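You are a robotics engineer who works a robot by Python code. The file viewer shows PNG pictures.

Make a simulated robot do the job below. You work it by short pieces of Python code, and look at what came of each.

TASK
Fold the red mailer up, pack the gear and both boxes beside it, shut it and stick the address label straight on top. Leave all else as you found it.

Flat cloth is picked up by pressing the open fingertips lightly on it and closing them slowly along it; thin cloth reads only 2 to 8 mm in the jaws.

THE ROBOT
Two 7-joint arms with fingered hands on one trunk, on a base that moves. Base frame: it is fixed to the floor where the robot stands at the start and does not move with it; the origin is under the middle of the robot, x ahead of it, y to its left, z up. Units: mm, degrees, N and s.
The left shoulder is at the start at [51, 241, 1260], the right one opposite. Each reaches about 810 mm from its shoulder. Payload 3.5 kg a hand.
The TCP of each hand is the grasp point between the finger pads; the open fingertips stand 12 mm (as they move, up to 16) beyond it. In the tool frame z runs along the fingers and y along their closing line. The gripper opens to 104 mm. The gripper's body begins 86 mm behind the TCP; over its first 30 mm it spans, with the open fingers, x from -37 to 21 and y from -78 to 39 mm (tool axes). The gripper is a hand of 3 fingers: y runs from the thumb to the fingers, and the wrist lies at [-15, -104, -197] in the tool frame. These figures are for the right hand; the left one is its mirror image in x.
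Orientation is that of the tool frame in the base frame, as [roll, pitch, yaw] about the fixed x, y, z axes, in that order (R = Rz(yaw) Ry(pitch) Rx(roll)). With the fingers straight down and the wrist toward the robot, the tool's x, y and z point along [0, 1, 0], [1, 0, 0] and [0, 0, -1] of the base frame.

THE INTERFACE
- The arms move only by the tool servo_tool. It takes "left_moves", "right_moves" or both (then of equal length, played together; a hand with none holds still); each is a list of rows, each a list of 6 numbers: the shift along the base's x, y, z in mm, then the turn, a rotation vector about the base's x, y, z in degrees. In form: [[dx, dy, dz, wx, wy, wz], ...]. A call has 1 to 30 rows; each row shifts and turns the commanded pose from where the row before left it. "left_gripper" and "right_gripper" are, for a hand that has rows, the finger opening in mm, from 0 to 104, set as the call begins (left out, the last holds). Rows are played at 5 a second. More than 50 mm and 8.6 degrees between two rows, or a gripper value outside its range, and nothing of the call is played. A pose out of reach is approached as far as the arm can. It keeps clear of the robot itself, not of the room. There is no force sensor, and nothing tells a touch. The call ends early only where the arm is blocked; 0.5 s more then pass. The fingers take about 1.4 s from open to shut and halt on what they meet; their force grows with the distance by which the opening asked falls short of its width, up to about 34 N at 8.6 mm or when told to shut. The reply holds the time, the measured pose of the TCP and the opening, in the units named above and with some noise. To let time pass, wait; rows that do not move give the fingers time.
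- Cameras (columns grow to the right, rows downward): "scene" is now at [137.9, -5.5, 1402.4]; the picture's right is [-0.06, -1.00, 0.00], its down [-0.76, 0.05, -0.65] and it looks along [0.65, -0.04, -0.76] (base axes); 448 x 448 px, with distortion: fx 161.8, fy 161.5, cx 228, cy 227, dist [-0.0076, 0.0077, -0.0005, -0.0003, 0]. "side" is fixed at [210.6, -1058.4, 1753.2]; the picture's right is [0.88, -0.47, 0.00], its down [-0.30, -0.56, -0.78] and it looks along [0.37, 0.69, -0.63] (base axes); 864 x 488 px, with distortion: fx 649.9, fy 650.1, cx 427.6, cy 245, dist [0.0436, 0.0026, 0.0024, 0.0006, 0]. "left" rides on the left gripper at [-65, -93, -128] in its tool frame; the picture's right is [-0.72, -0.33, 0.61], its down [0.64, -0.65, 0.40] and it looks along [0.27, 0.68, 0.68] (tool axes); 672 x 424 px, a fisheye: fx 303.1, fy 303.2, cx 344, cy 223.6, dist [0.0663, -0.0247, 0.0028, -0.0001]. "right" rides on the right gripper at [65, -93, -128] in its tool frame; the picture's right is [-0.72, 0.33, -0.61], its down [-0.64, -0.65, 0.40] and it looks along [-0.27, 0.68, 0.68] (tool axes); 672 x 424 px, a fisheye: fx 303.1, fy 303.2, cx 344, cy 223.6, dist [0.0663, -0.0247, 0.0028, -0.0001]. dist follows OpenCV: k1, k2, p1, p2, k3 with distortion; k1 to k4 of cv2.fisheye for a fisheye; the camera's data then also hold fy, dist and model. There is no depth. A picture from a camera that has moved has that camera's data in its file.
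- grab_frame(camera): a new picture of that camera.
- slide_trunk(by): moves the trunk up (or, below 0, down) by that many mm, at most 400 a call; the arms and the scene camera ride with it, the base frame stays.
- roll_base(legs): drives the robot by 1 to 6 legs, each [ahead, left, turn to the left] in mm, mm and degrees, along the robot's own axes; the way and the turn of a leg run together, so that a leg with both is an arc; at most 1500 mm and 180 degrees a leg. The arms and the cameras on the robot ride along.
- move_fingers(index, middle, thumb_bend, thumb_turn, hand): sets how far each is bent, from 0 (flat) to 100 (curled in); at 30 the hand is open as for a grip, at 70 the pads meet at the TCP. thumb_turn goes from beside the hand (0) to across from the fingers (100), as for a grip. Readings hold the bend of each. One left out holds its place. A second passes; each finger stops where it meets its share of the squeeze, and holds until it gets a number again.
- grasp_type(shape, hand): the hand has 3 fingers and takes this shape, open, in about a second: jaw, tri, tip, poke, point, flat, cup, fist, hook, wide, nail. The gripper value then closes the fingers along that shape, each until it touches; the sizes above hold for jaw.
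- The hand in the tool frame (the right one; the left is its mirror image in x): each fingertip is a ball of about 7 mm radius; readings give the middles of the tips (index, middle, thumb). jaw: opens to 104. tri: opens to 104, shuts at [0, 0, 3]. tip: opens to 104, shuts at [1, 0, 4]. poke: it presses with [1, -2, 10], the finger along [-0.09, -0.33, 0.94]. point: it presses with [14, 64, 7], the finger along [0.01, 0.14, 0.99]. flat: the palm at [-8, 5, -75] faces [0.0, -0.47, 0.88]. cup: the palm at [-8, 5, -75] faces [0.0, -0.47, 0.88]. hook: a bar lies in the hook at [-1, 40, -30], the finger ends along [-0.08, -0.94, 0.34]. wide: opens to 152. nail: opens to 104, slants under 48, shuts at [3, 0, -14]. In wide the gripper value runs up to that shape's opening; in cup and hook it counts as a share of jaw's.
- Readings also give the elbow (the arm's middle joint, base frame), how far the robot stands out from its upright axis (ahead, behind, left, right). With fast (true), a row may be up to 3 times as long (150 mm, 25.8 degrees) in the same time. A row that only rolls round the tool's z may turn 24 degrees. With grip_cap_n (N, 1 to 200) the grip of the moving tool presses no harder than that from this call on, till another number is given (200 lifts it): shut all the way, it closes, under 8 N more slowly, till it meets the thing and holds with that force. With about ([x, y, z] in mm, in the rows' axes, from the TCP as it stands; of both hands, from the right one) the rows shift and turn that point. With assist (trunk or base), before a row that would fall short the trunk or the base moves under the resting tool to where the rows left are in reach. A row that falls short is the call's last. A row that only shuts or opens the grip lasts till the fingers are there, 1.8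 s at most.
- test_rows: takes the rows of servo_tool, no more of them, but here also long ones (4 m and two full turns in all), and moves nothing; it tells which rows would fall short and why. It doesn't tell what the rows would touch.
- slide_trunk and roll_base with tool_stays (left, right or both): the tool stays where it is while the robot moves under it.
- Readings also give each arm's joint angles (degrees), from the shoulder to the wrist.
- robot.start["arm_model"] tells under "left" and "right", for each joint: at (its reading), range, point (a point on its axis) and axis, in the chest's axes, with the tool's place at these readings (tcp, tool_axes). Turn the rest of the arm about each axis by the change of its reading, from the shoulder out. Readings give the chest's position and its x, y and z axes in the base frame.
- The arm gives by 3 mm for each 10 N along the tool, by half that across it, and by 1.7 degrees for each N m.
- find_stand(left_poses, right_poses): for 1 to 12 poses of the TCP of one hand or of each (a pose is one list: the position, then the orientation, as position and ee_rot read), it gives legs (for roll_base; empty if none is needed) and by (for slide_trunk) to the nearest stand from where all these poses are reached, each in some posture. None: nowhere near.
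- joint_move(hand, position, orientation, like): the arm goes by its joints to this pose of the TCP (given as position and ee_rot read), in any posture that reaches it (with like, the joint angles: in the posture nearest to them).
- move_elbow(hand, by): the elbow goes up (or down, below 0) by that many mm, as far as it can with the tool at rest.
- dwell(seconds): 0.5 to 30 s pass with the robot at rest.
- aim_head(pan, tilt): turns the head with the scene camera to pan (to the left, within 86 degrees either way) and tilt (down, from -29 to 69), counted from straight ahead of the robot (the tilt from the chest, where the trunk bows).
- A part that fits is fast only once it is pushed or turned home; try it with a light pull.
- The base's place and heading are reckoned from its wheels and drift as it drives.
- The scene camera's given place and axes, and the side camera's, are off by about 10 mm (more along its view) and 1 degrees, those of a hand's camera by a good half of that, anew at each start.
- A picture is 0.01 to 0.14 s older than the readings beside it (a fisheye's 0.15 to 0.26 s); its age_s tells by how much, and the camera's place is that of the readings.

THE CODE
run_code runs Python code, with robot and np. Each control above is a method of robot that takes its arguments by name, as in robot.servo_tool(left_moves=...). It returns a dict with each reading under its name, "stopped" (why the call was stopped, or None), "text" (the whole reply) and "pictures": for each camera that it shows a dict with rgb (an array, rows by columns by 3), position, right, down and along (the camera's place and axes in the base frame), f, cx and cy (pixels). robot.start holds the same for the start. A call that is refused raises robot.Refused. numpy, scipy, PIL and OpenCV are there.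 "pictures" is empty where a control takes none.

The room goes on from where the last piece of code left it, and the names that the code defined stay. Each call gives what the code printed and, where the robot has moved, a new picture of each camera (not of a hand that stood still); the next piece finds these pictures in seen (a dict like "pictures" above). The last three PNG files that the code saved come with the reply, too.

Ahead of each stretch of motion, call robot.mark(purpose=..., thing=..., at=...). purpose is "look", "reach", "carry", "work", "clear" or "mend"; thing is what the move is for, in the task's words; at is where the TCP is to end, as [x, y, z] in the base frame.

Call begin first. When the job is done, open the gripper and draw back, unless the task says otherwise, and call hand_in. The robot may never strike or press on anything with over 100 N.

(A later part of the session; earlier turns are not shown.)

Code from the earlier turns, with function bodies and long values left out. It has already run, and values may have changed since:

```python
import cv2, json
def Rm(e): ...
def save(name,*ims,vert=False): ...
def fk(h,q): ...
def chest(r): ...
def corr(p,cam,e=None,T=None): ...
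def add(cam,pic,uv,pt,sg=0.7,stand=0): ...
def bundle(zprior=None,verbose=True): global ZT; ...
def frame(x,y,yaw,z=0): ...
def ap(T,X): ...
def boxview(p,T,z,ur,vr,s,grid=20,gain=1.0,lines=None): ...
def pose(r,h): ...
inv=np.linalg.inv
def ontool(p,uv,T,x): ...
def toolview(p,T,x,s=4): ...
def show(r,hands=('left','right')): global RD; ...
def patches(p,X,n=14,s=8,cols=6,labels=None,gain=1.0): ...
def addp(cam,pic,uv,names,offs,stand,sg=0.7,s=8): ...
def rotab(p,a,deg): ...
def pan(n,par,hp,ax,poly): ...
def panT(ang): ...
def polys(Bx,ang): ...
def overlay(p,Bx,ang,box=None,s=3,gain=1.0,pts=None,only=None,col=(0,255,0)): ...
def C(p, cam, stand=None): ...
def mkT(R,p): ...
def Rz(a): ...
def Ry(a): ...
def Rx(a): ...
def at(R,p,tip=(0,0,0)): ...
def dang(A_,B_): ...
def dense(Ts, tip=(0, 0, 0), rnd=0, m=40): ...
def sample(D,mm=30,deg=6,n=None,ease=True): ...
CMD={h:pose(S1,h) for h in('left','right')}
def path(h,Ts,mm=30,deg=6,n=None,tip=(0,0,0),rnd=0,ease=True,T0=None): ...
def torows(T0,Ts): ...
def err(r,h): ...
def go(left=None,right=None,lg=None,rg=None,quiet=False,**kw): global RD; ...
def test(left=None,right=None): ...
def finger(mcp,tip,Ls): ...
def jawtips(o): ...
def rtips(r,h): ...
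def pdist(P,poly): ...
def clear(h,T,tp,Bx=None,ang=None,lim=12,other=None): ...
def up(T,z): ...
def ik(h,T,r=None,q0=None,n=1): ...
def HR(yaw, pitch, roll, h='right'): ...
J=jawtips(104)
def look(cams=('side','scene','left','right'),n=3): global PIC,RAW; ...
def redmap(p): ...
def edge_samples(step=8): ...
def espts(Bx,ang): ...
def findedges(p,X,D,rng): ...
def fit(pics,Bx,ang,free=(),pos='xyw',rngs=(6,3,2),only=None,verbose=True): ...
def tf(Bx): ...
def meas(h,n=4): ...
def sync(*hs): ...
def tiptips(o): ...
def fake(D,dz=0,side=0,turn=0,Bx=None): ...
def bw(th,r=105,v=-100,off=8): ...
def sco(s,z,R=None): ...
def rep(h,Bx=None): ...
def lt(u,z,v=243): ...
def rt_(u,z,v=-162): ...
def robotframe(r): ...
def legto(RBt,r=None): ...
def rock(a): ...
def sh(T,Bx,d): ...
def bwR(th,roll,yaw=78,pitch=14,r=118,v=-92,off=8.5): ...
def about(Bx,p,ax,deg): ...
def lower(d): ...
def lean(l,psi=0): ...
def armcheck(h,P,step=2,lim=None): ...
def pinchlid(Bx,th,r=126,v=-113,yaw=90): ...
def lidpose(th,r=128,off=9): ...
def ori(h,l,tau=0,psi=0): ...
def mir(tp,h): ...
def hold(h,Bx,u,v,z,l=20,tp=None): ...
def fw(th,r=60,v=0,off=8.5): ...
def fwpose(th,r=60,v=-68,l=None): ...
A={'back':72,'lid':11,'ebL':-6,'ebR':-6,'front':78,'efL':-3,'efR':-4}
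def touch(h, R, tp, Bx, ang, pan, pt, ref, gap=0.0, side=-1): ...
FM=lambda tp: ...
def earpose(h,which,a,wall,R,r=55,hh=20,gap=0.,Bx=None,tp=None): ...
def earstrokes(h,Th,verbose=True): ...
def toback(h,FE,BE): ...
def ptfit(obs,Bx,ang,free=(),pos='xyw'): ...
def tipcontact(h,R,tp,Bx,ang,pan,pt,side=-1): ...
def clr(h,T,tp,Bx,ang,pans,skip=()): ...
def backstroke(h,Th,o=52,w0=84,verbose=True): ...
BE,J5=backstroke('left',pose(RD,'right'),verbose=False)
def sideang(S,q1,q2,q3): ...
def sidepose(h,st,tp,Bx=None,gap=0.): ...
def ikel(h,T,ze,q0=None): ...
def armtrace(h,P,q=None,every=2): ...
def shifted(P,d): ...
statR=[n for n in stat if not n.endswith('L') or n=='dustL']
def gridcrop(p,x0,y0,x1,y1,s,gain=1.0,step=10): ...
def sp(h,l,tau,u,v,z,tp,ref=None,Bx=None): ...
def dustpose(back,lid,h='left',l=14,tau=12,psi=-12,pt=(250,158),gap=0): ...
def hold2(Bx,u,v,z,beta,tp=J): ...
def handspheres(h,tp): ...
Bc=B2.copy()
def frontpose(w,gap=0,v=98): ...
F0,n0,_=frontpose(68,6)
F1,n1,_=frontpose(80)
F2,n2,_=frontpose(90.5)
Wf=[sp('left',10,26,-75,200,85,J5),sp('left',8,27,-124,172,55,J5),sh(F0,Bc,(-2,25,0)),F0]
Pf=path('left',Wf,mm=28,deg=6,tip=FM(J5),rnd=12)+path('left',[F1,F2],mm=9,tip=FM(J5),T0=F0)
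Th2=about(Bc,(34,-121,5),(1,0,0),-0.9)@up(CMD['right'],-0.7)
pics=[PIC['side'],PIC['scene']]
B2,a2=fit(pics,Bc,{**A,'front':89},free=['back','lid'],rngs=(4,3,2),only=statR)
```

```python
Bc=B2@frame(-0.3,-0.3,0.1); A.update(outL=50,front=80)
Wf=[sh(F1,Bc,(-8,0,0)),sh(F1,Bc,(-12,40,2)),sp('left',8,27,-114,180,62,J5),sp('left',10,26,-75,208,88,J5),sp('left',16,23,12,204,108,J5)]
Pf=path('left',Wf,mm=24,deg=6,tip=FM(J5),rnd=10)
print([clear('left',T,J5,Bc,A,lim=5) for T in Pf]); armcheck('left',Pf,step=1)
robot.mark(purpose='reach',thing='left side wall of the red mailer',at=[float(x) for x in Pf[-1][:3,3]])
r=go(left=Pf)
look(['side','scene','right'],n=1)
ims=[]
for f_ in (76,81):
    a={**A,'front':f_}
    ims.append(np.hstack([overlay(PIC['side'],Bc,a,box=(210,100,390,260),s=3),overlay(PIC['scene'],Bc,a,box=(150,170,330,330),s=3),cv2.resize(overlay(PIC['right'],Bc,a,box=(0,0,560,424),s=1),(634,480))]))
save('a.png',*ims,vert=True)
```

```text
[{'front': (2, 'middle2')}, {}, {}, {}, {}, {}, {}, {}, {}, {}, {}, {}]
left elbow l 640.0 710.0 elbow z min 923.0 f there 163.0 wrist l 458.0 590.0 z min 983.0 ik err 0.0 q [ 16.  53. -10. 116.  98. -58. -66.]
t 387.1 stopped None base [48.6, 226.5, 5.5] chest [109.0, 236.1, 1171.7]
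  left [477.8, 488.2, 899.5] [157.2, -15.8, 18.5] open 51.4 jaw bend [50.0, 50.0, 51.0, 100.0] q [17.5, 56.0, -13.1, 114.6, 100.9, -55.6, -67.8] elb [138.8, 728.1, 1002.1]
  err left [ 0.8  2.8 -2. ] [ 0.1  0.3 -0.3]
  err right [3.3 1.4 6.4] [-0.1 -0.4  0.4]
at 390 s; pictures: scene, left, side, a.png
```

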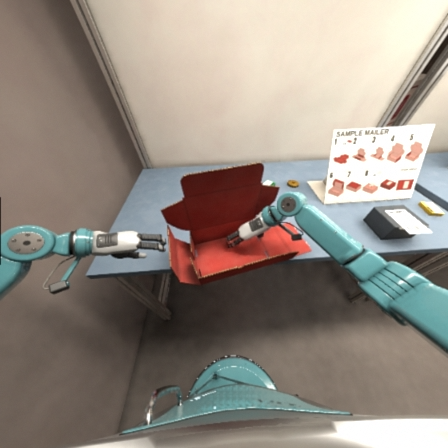

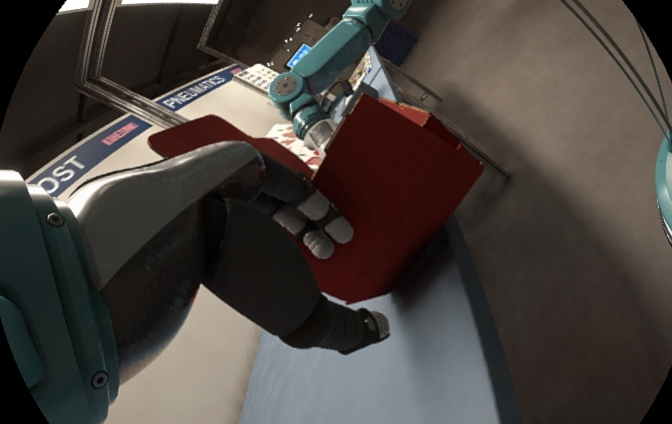

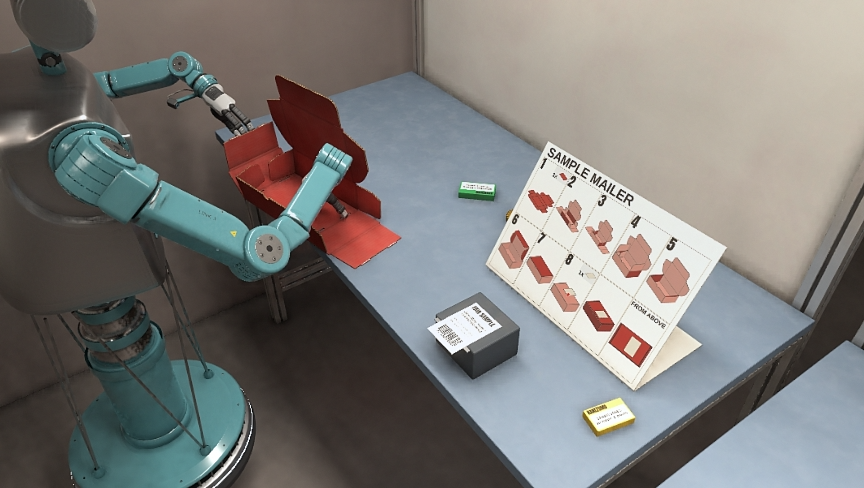

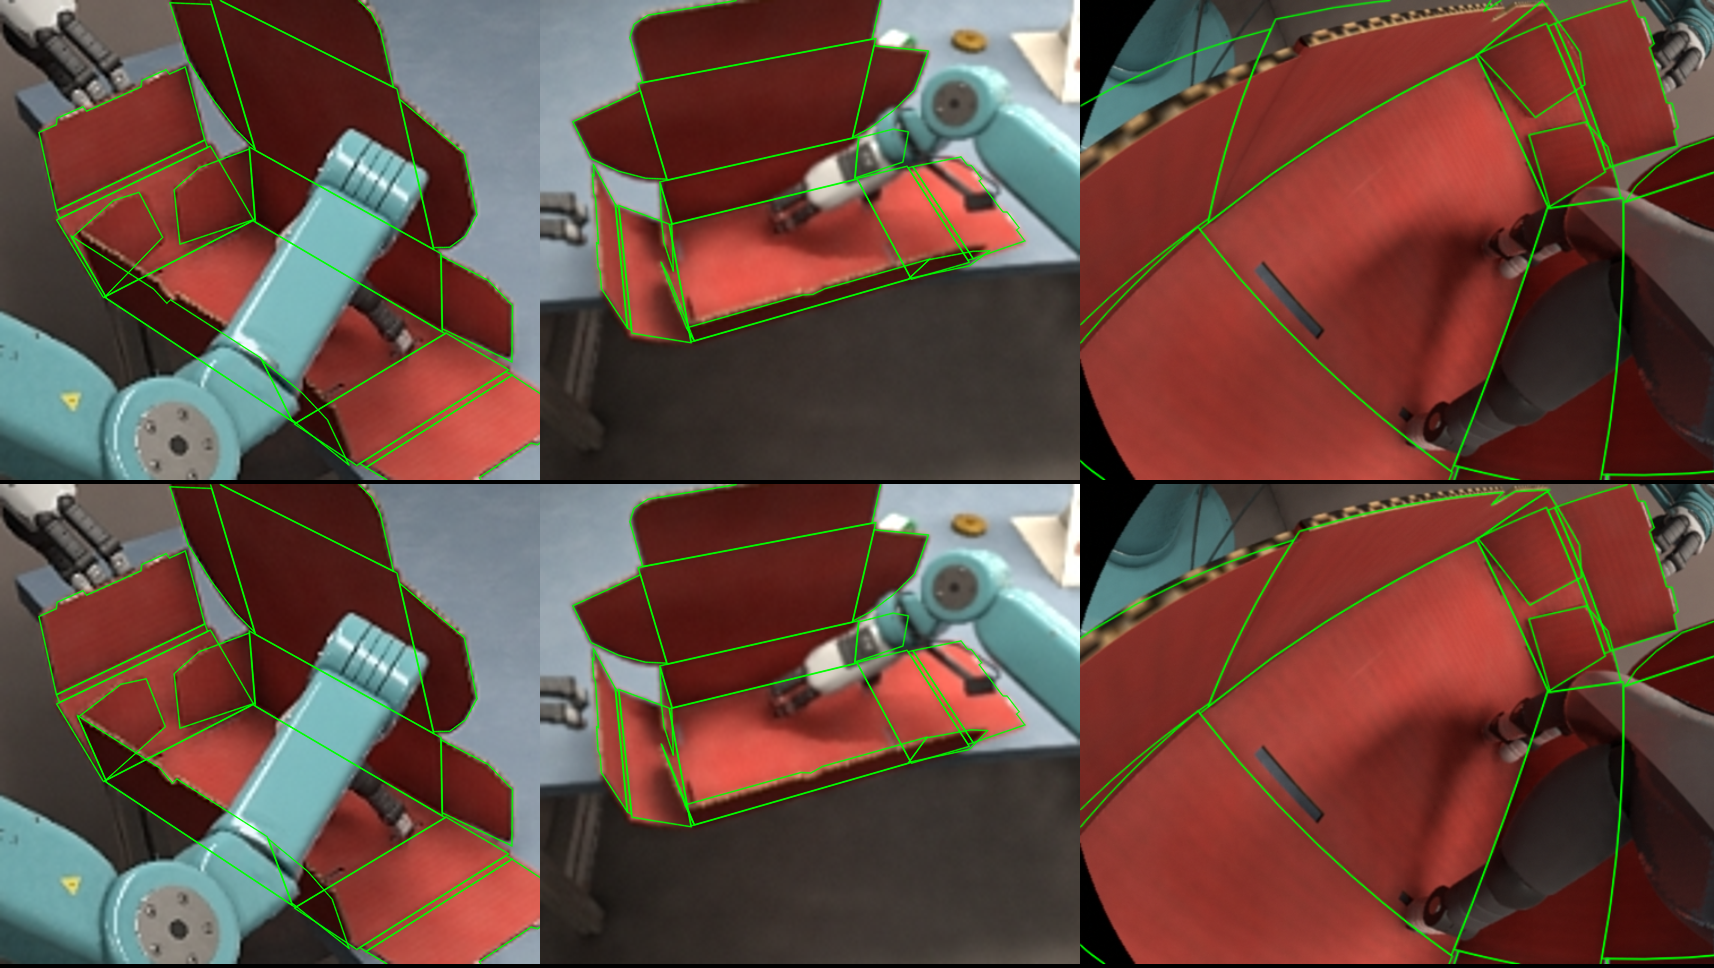

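```python
A.update(front=81,back=85,lid=12)
W=[sp('left',16,23,12,165,119,J5),sp('left',16,23,11,125,122,J5),sp('left',16,24,10,95,112,J5),sp('left',15,25,8,79,97,J5)]
P=path('left',W,mm=16,deg=4,tip=FM(J5),rnd=8)
print(ap(inv(Bc)@P[-1],J5).round(1))
robot.mark(purpose='work',thing='left side wall of the red mailer',at=[float(x) for x in P[-1][:3,3]])
r=go(left=P)
rep('right',Bc);rep('left',Bc)
look(n=1)
a2={**A,**sideang('L',89,42,36),'ebL':90,'efL':90}
save('a.png',gridcrop(PIC['side'],225,105,345,225,7,1.6),gridcrop(PIC['right'],330,0,560,210,3.8,1.8))
save('b.png',overlay(PIC['left'],Bc,a2,box=(0,0,672,424),s=1.2),overlay(PIC['right'],Bc,a2,box=(0,0,672,424),s=1.2))
```

```text
[[ -0.3  79.4  95. ]
 [ 16.3  78.6  99. ]
 [ 12.5 139.8  70.4]]
t 393.2 stopped None base [48.6, 226.6, 5.5] chest [108.9, 236.2, 1171.8]
  left [514.8, 365.2, 891.8] [155.0, -14.6, 18.4] open 51.9 jaw bend [50.0, 50.0, 51.0, 100.0] q [32.0, 39.1, -30.8, 113.3, 79.9, -53.5, -51.2] elb [210.8, 668.6, 956.6]
  err left [ 1.1 -0.3  2.3] [-0.1  0.4 -0.4]
  err right [3.2 1.2 6.3] [-0.2 -0.4  0.4]
  right tips tool [[7.6, 62.7, 0.3], [-12.6, 59.1, 3.6], [-1.2, -57.3, 0.9]] box [[25.5, -1.1, 6.4], [45.6, -4.1, 10.3], [37.3, -120.8, 8.7]]
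  left tips tool [[-5.9, 33.2, 3.8], [10.5, 32.7, 4.5], [0.2, -34.1, 3.2]] box [[0.6, 78.2, 97.4], [16.7, 78.3, 100.7], [14.0, 139.4, 71.9]]
at 396 s; pictures: scene, left, side, a.png, b.png
```

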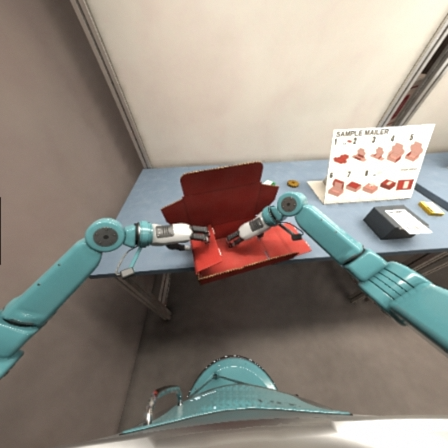

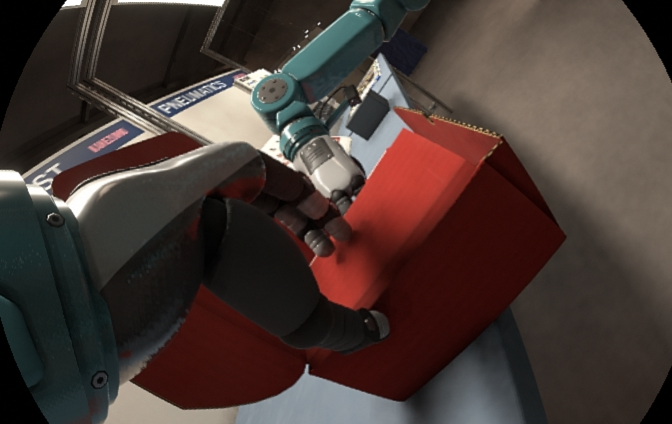

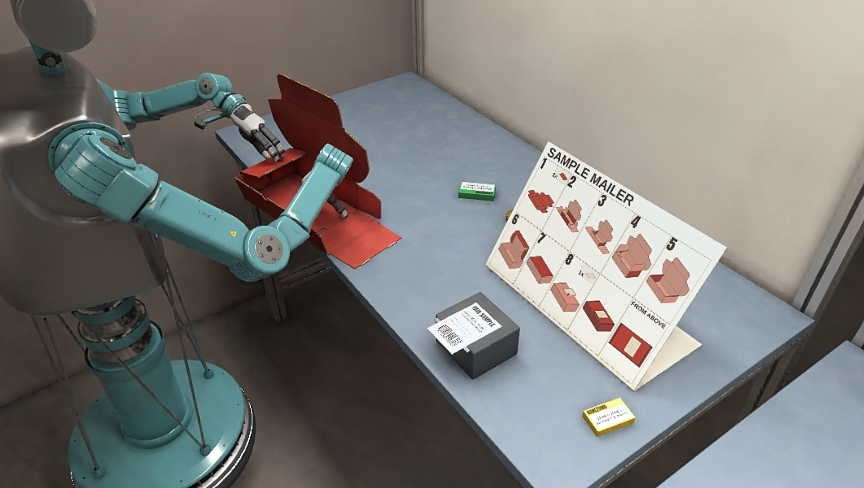

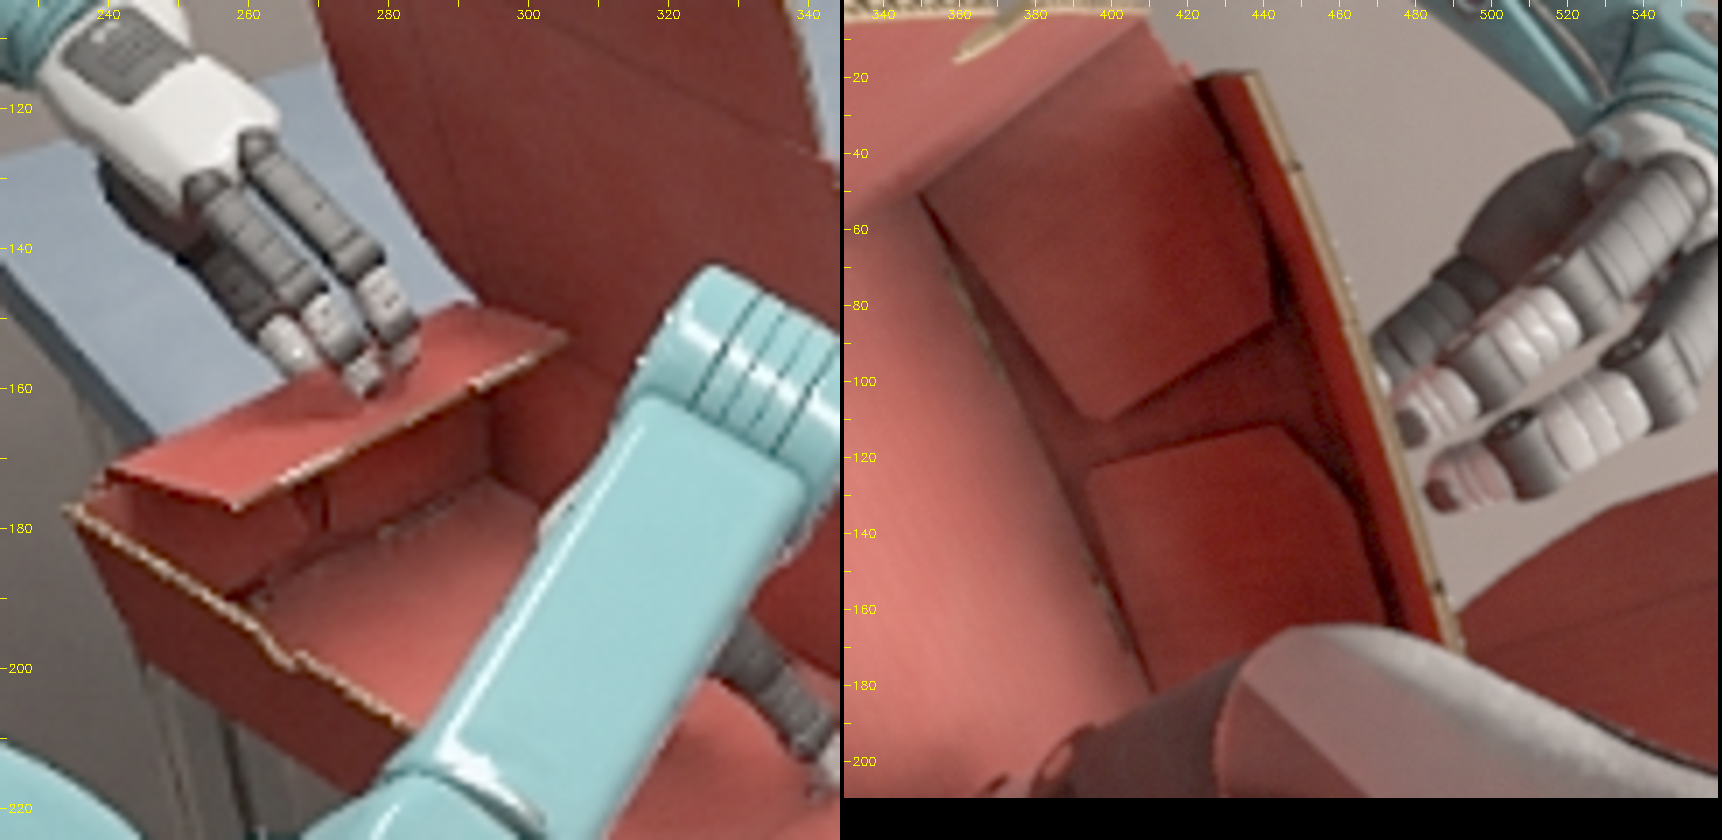

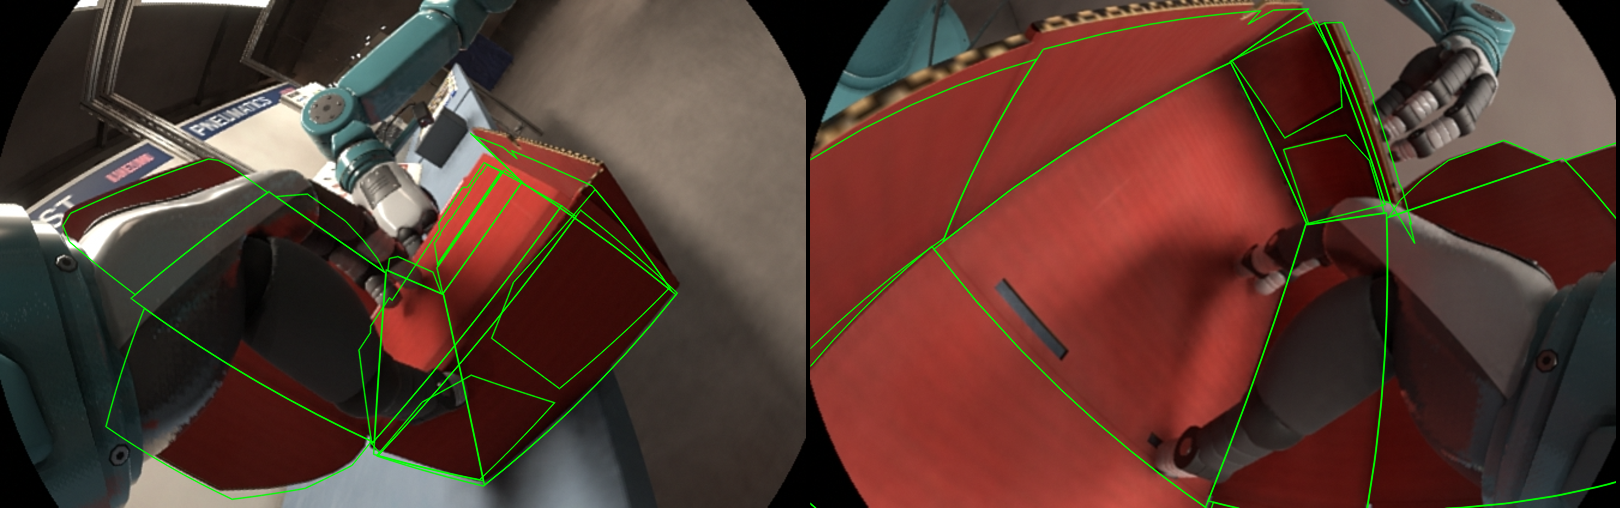

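```python
W=[sp('left',13,22,7,75,83,J5),sp('left',12,19,6,73,68,J5)]
P=path('left',W,mm=8,deg=3,tip=FM(J5),rnd=4)
print(ap(inv(Bc)@P[-1],J5).round(1))
robot.mark(purpose='work',thing='left inner wall of the red mailer',at=[float(x) for x in P[-1][:3,3]])
r=go(left=P)
rep('right',Bc);rep('left',Bc)
look(['side','right','left'],n=1)
a2={**A,**sideang('L',90,58,52),'ebL':90,'efL':90,'front':85,'back':86}
save('a.png',gridcrop(PIC['side'],225,105,345,225,7,1.6),gridcrop(PIC['right'],330,0,560,210,3.8,1.8))
save('b.png',overlay(PIC['left'],Bc,a2,box=(0,0,672,424),s=1.2),overlay(PIC['right'],Bc,a2,box=(0,0,672,424),s=1.2))
```

```text
[[ -2.4  73.4  66.5]
 [ 14.4  72.6  69.5]
 [  7.8 136.3  47.6]]
t 399.0 stopped None base [48.6, 226.6, 5.5] chest [108.7, 236.0, 1171.8]
  left [512.5, 360.5, 867.2] [160.7, -11.9, 18.7] open 51.9 jaw bend [50.0, 50.0, 51.0, 100.0] q [33.9, 37.2, -34.7, 111.8, 73.0, -56.3, -44.6] elb [218.0, 657.1, 954.1]
  err left [0.3 0.8 3.5] [-0.3  0.  -0.2]
  err right [3.  1.2 6.9] [ 0.2 -0.2  0.4]
  right tips tool [[6.0, 58.9, 1.9], [-12.6, 59.1, 3.6], [1.3, -57.1, 1.0]] box [[27.3, -4.7, 6.5], [45.4, -4.0, 11.4], [34.9, -120.6, 7.9]]
  left tips tool [[-5.9, 33.2, 3.8], [10.5, 32.7, 4.5], [0.2, -34.1, 3.2]] box [[-1.8, 73.6, 70.0], [14.4, 73.8, 72.6], [8.7, 137.3, 50.1]]
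at 401 s; pictures: scene, left, side, a.png, b.png
```

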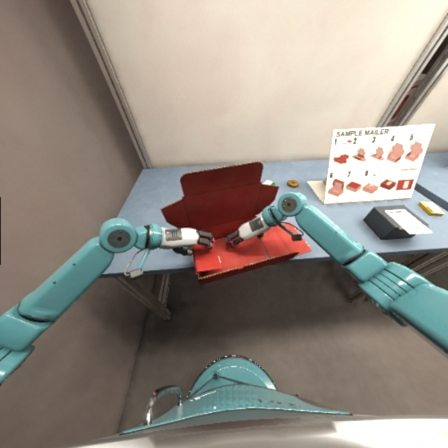

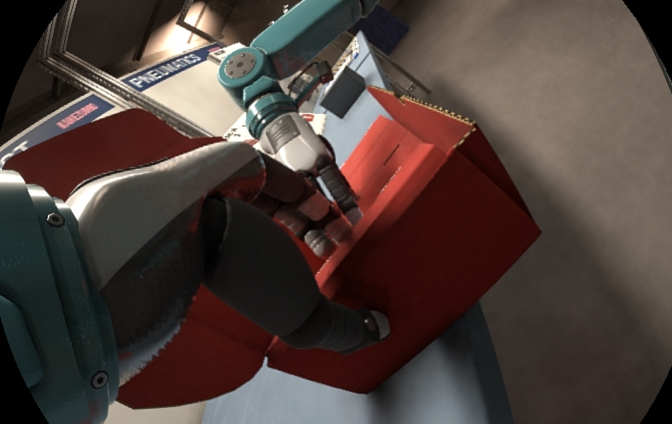

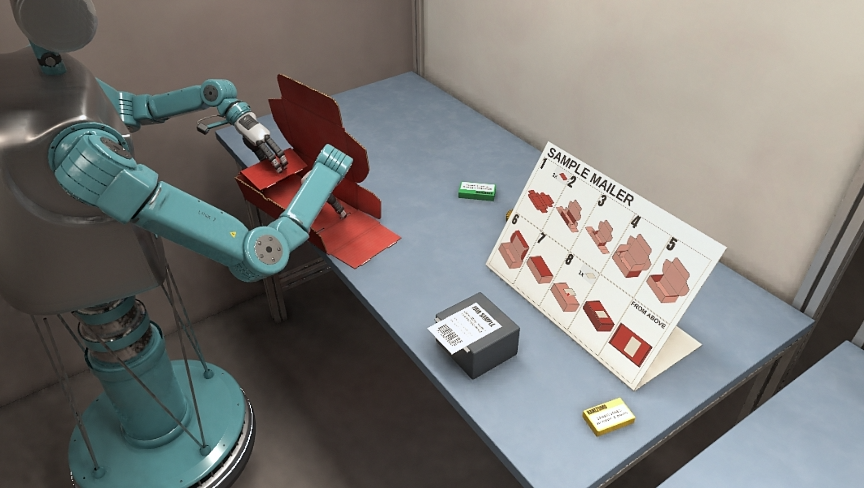

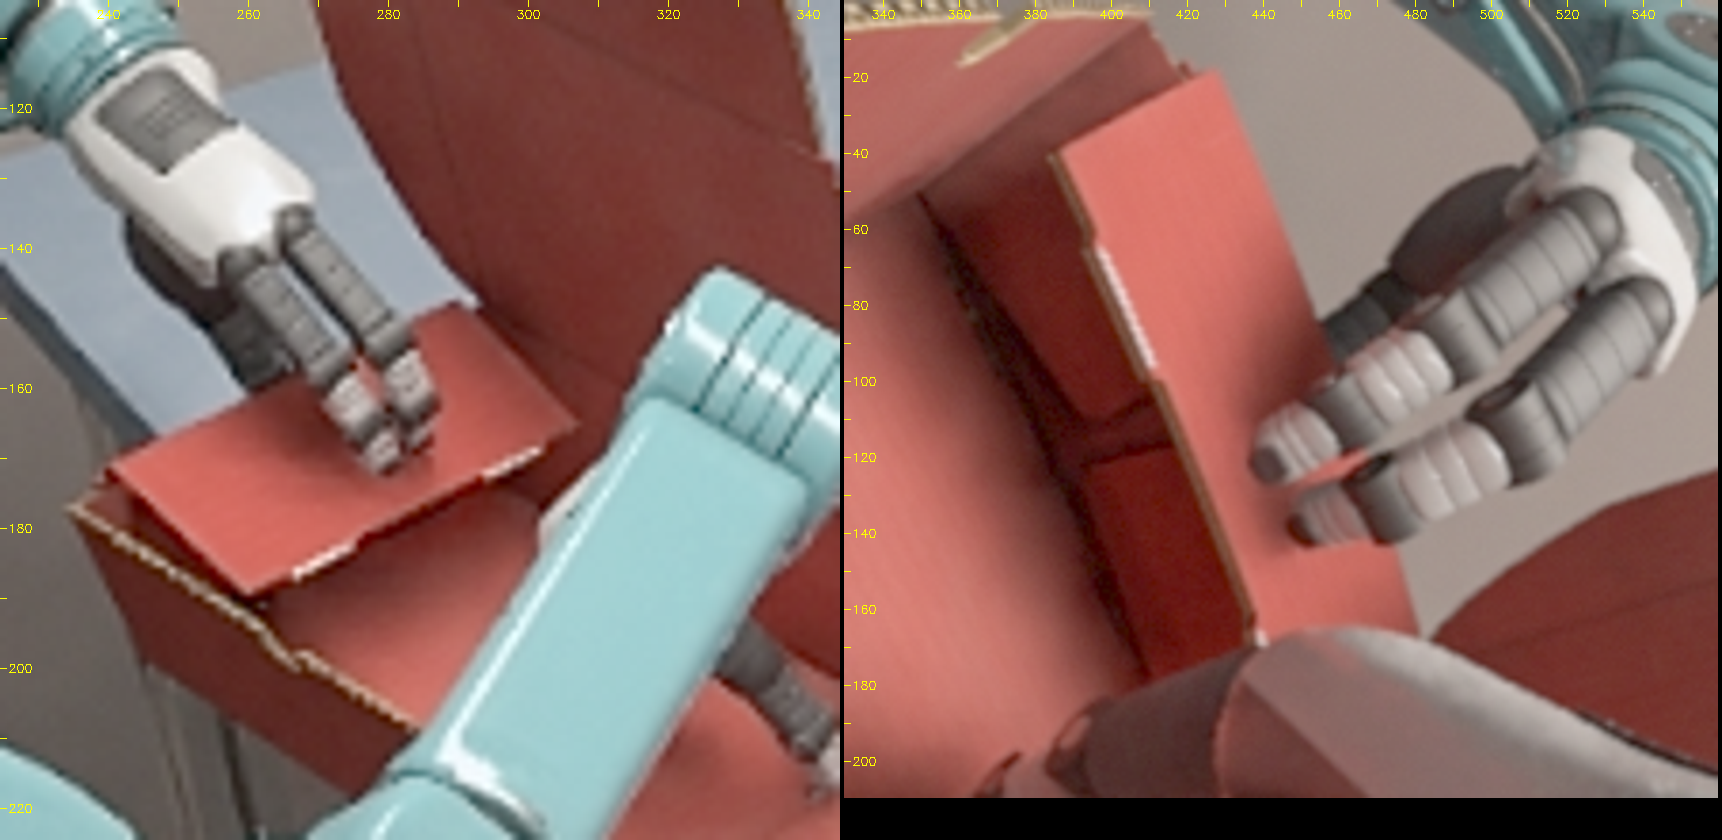

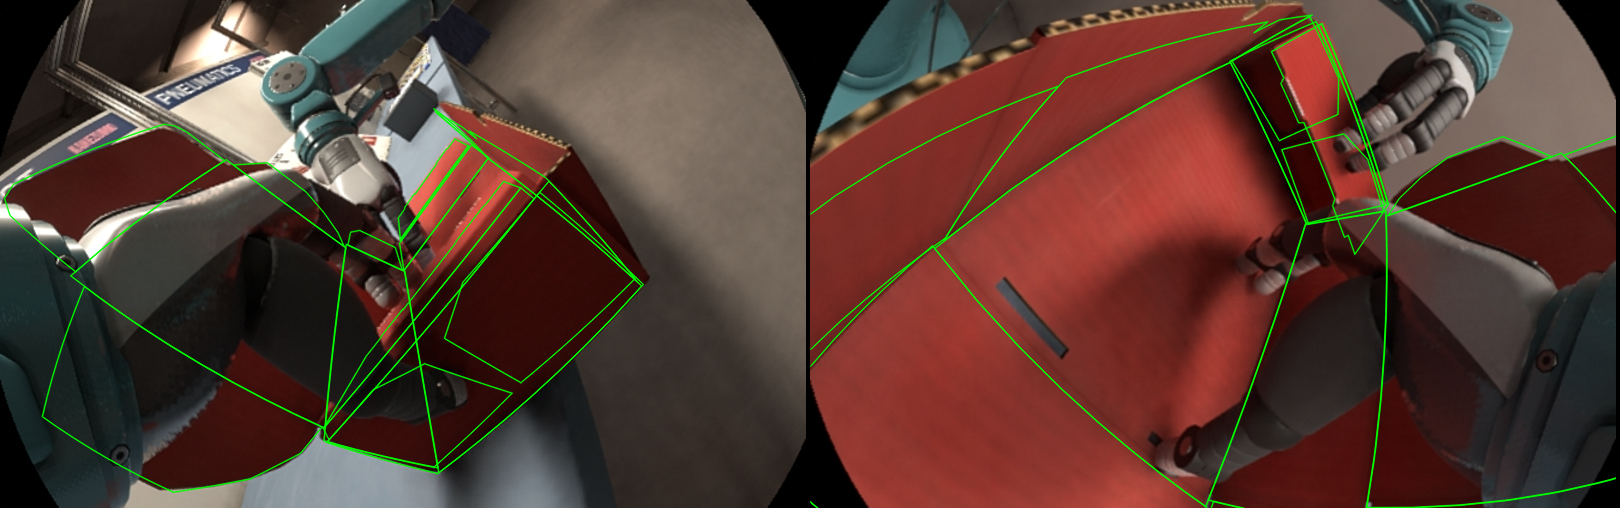

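```python
W=[sp('left',10,16,6,72,54,J5),sp('left',8,13,6,72,41,J5)]
P=path('left',W,mm=8,deg=3,tip=FM(J5),rnd=4)
print(ap(inv(Bc)@P[-1],J5).round(1))
r=go(left=P)
rep('right',Bc);rep('left',Bc)
look(['side','right','left'],n=1)
a2={**A,**sideang('L',90,68,66),'ebL':90,'efL':90,'front':85,'back':86}
save('a.png',gridcrop(PIC['side'],225,105,345,225,7,1.6),gridcrop(PIC['right'],330,0,560,210,3.8,1.8))
save('b.png',overlay(PIC['left'],Bc,a2,box=(0,0,672,424),s=1.2),overlay(PIC['right'],Bc,a2,box=(0,0,672,424),s=1.2))
```

```text
[[ -2.5  72.3  40.1]
 [ 14.5  71.7  41.9]
 [  5.4 137.1  27.1]]
t 404.6 stopped None base [48.6, 226.6, 5.5] chest [107.6, 236.5, 1173.1]
  left [513.0, 357.3, 850.9] [165.3, -8.2, 18.8] open 55.0 jaw bend [48.0, 48.0, 50.0, 100.0] q [36.8, 35.2, -37.5, 108.9, 70.2, -60.3, -40.0] elb [232.7, 648.9, 954.0]
  err left [ 1.6 -1.6 10.7] [-1.5 -0.7 -0.2]
  err right [0.9 0.7 6.7] [ 1.1 -0.   0.3]
  right tips tool [[6.0, 53.6, 4.1], [-12.6, 59.1, 3.6], [2.5, -57.3, 1.7]] box [[26.3, -9.7, 5.0], [43.4, -3.9, 12.1], [31.7, -120.5, 5.7]]
  left tips tool [[-5.7, 36.9, 4.3], [11.7, 35.6, 2.7], [0.2, -33.3, 3.3]] box [[-1.4, 66.2, 52.0], [15.6, 67.9, 55.7], [6.8, 134.3, 36.2]]
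at 407 s; pictures: scene, left, side, a.png, b.png
```

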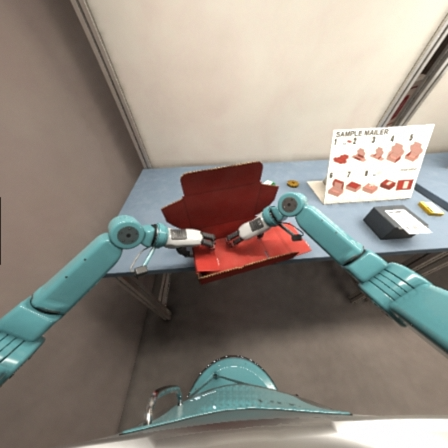

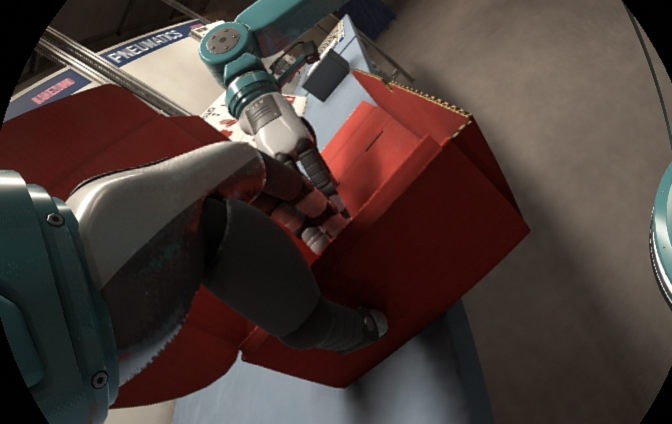

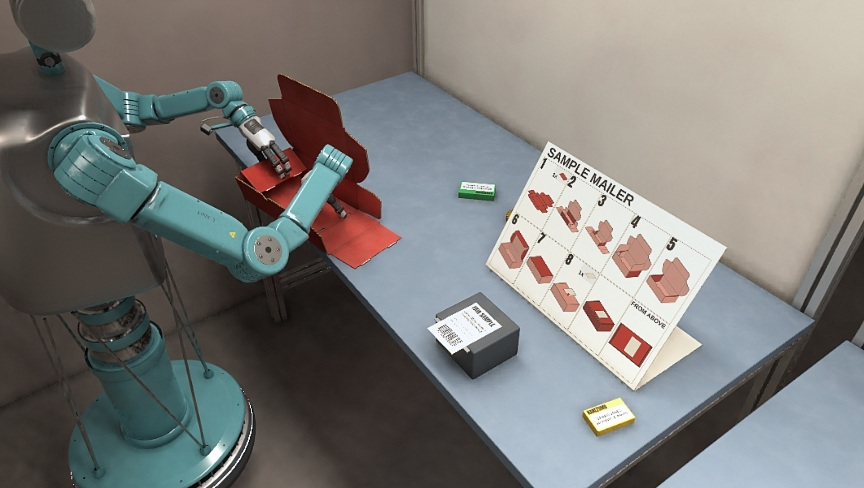

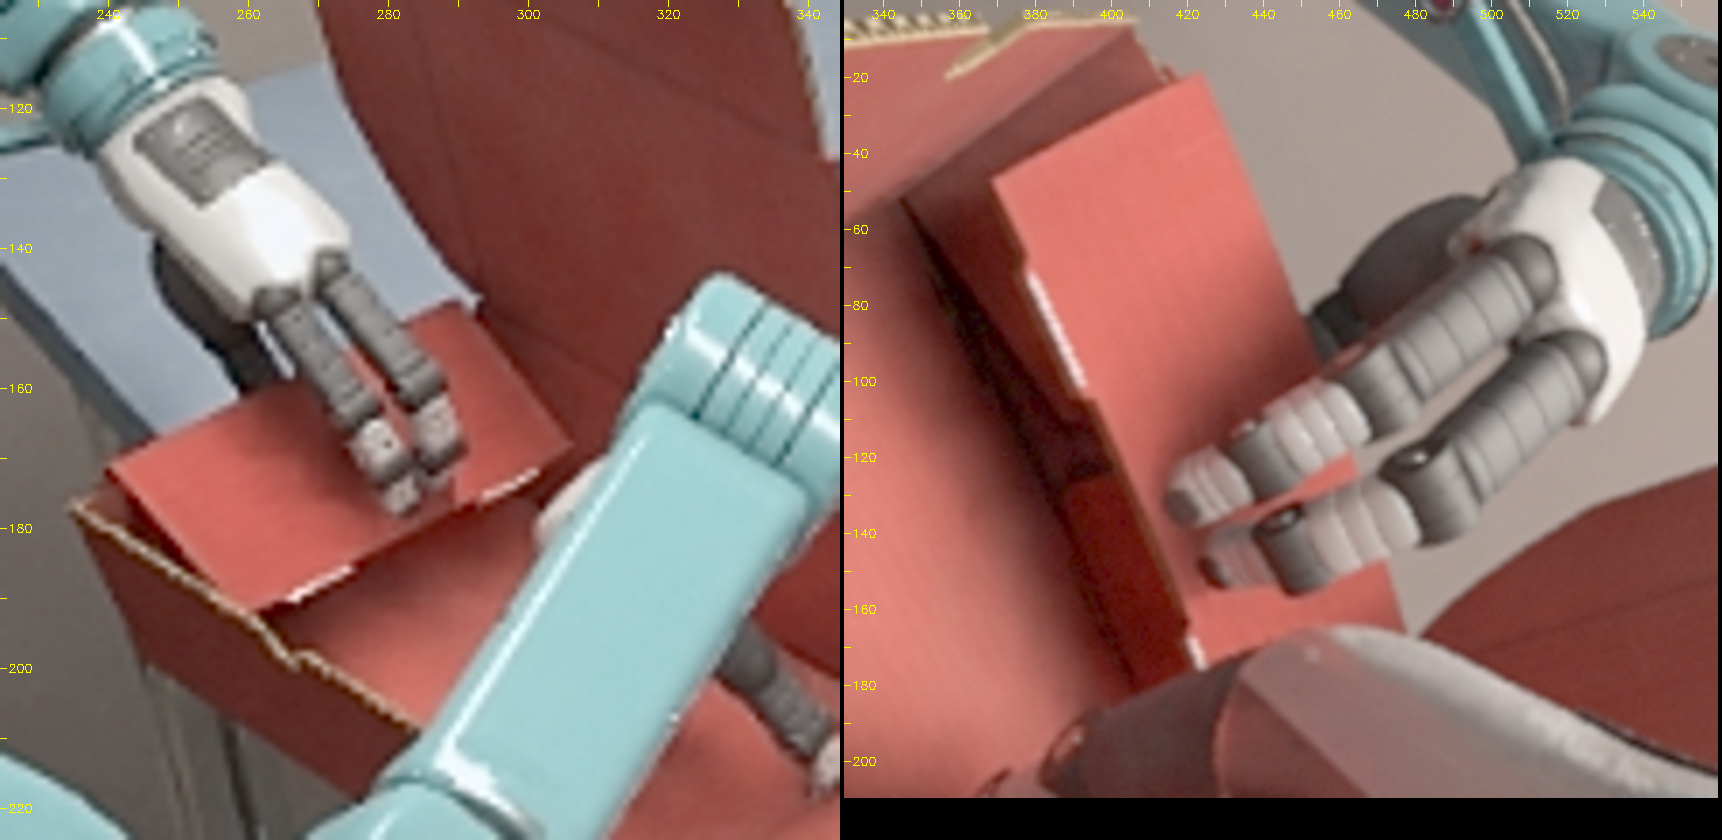

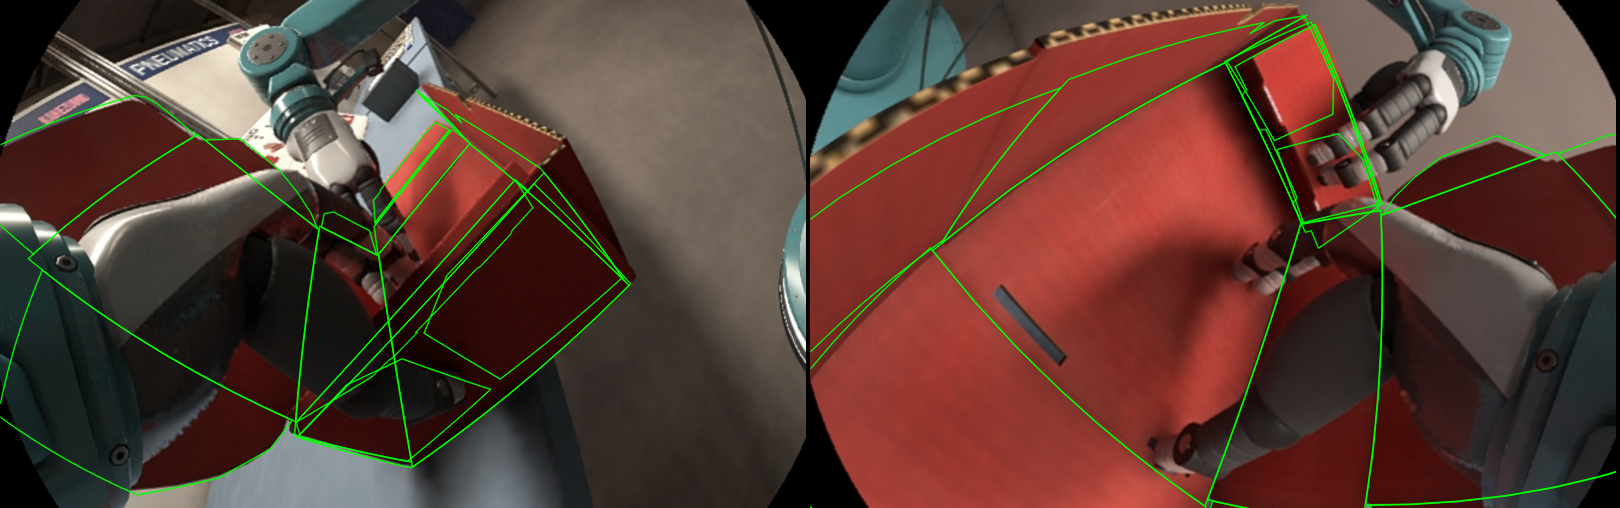

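```python
Tl=sp('left',11,17,6,72,63,J5)
a2={**A,**sideang('L',89,50,62),'ebL':90,'efL':90,'front':78,'back':84}
def frontposeR(w,gap=0,v=48): return touch('right',ori('right',24,0,-7),J,Bc,{**a2,'front':w},'front',(-78-55,v),FM(J),gap)
F0,n0,_=frontposeR(77,5); F2,n2,_=frontposeR(91)
for T,b,n in((F0,77,n0),(F2,90,n2)): print(n,ap(inv(Bc)@T,J).round().tolist(),clear('right',T,J,Bc,{**a2,'front':b},lim=15,other=(Tl,J5)))
Wr=[sh(CMD['right'],Bc,(-6,-6,40)),Bc@at(ori('right',22,0,-3),(-45,5,102),FM(J)),Bc@at(ori('right',24,0,-7),(-116,35,98),FM(J)),F0]
Pr=path('right',Wr,mm=26,deg=6,tip=FM(J),rnd=14)+path('right',[F2],mm=7,tip=FM(J),T0=F0)
for T in Pr: print(ap(inv(Bc)@T,FM(J)).round(),clear('right',T,J,Bc,a2,lim=10,other=(Tl,J5)))
armtrace('right',Pr,every=3); test(right=Pr)
```

```text
middle3 [[-119.0, 48.0, 45.0], [-103.0, 48.0, 51.0], [-128.0, -69.0, 48.0]] {'front': (5, 'middle3')}
middle3 [[-101.0, 48.0, 51.0], [-85.0, 48.0, 57.0], [-110.0, -69.0, 54.0]] {'front': (-1, 'middle3'), 'inL': (7, 'middle3')}
[31. -7. 15.] {'table': (7, 'index3'), 'floor': (5, 'index3'), 'outR': (6, 'thumb3')}
[26. -9. 38.] {}
[11. -7. 55.] {}
[-7. -3. 69.] {}
[-24.   0.  84.] {}
[-42.   5.  98.] {}
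[-63.  13. 101.] {}
[-84.  21. 100.] {}
[-105.   30.   99.] {}
[-114.   39.   82.] {}
[-112.   45.   59.] {'front': (5, 'middle3')}
[-111.   48.   48.] {'front': (6, 'middle3')}
[-108.   48.   49.] {'front': (2, 'middle3')}
[-102.   48.   51.] {'front': (-4, 'middle3')}
[-96.  48.  53.] {'front': (-8, 'middle3'), 'inL': (10, 'middle3')}
[-93.  48.  54.] {'front': (-5, 'middle2'), 'inL': (7, 'middle3')}
0 elb [ 345. -122.  964.] wr [ 583.   19. 1010.] q [ 48.  22. -40.  86.  70. -74. -76.] 0.0
3 elb [ 331. -149.  967.] wr [ 536.   15. 1064.] q [ 47.  28. -38. 104.  69. -78. -62.] 0.0
6 elb [ 307. -170.  961.] wr [ 462.   21. 1095.] q [ 42.  32. -36. 124.  64. -81. -47.] 0.0
9 elb [ 269. -173.  939.] wr [ 393.   38. 1074.] q [ 32.  34. -40. 137.  51. -80. -38.] 0.0
12 elb [ 257. -167.  929.] wr [ 397.   48. 1041.] q [ 29.  32. -43. 132.  47. -75. -41.] 0.0
15 elb [ 269. -160.  931.] wr [ 412.   51. 1046.] q [ 32.  31. -42. 130.  49. -76. -42.] 0.0
right every row is in reach
right fingertips at the last pose, as now bent (base frame): [[432.0, 266.0, 853.0], [447.0, 275.0, 861.0], [458.0, 159.0, 858.0]]
at 409 s; pictures: scene, side
```

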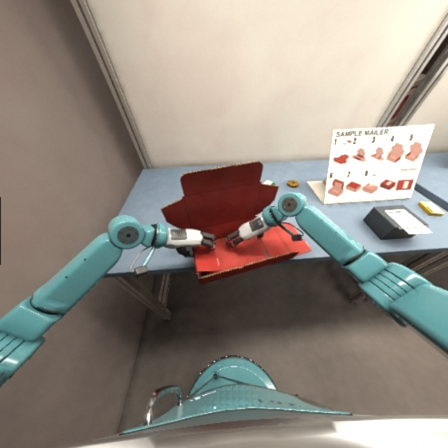

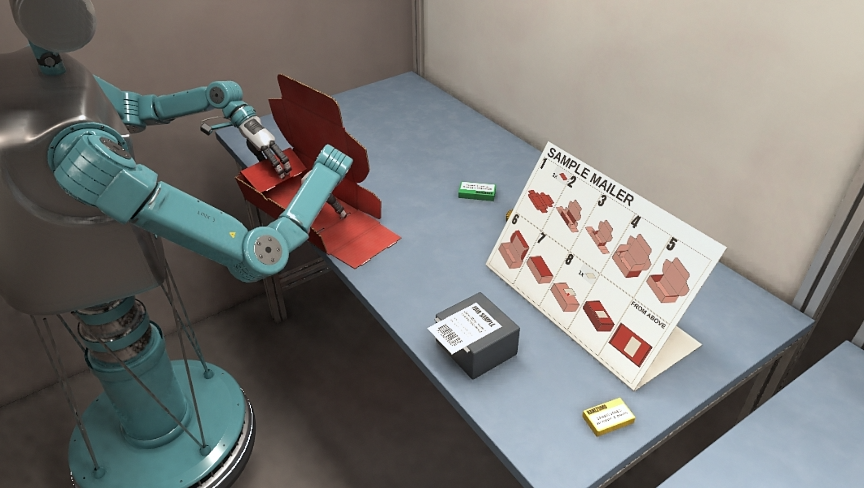

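```python
PL=path('left',[Tl],mm=9,tip=FM(J5))
Pr=path('right',Wr,mm=26,deg=6,tip=FM(J),rnd=14)
Pr=[CMD['right']]*2+Pr
robot.mark(purpose='mend',thing='front wall of the red mailer',at=[float(x) for x in F2[:3,3]])
r=go(left=PL,right=Pr,rg=104)
rep('right',Bc);rep('left',Bc)
look(n=1)
pics=[PIC['side'],PIC['scene']]
B2,a3=fit(pics,Bc,a2,free=['back','lid'],rngs=(4,3,2),only=statR); print(tf(B2))
save('a.png',overlay(PIC['side'],B2,a3,s=4),overlay(PIC['scene'],B2,a3,s=4.5))
save('b.png',overlay(PIC['left'],B2,a3,box=(0,0,672,424),s=1.2),overlay(PIC['right'],B2,a3,box=(0,0,672,424),s=1.2))
```

```text
t 413.8 stopped None base [48.6, 226.5, 5.5] chest [108.0, 235.6, 1172.6]
  left [513.1, 357.6, 858.5] [163.1, -10.8, 18.7] open 48.4 jaw bend [50.0, 51.0, 53.0, 100.0] q [35.1, 36.5, -36.2, 111.3, 70.8, -58.0, -42.0] elb [225.2, 653.3, 952.6]
  right [428.1, 208.1, 854.7] [179.7, 23.7, -168.1] open 98.9 jaw bend [30.0, 30.0, 33.0, 97.0] q [29.2, 33.2, -43.2, 132.8, 47.4, -74.4, -41.1] elb [275.0, -140.2, 928.0]
  err left [ 0.9 -1.2 -1.4] [ 0.   0.2 -0.1]
  err right [-1.1 -1.2  1.2] [0.2 0.3 0.2]
  right tips tool [[5.4, 57.9, 2.2], [-12.6, 59.1, 3.6], [0.0, -59.5, 2.2]] box [[-120.7, 47.1, 47.6], [-103.6, 46.3, 53.6], [-129.6, -70.1, 49.2]]
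  left tips tool [[-5.7, 32.8, 3.4], [11.1, 32.3, 4.3], [0.2, -30.8, 3.4]] box [[-1.7, 70.9, 60.4], [15.0, 71.1, 62.6], [7.7, 131.7, 43.3]]
fit {'x': np.float64(1.7), 'y': np.float64(-3.5), 'w': np.float64(-0.7), 'back': np.float64(1.0), 'lid': np.float64(-1.8)} sd [0.9 0.7 0.2 1.1 1.4] n [146, 148] med 0.47 {'back': np.float64(85.0), 'lid': np.float64(10.2), 'ebL': 90, 'ebR': -6, 'front': 78, 'efL': 90, 'efR': -4, 'outL': 89, 'topL': 50, 'inL': 62}
(array([570.6, 189.2, 803.2]), array([ 0.  ,  0.  , 11.29]))
at 414 s; pictures: scene, right, left, side, a.png, b.png
```

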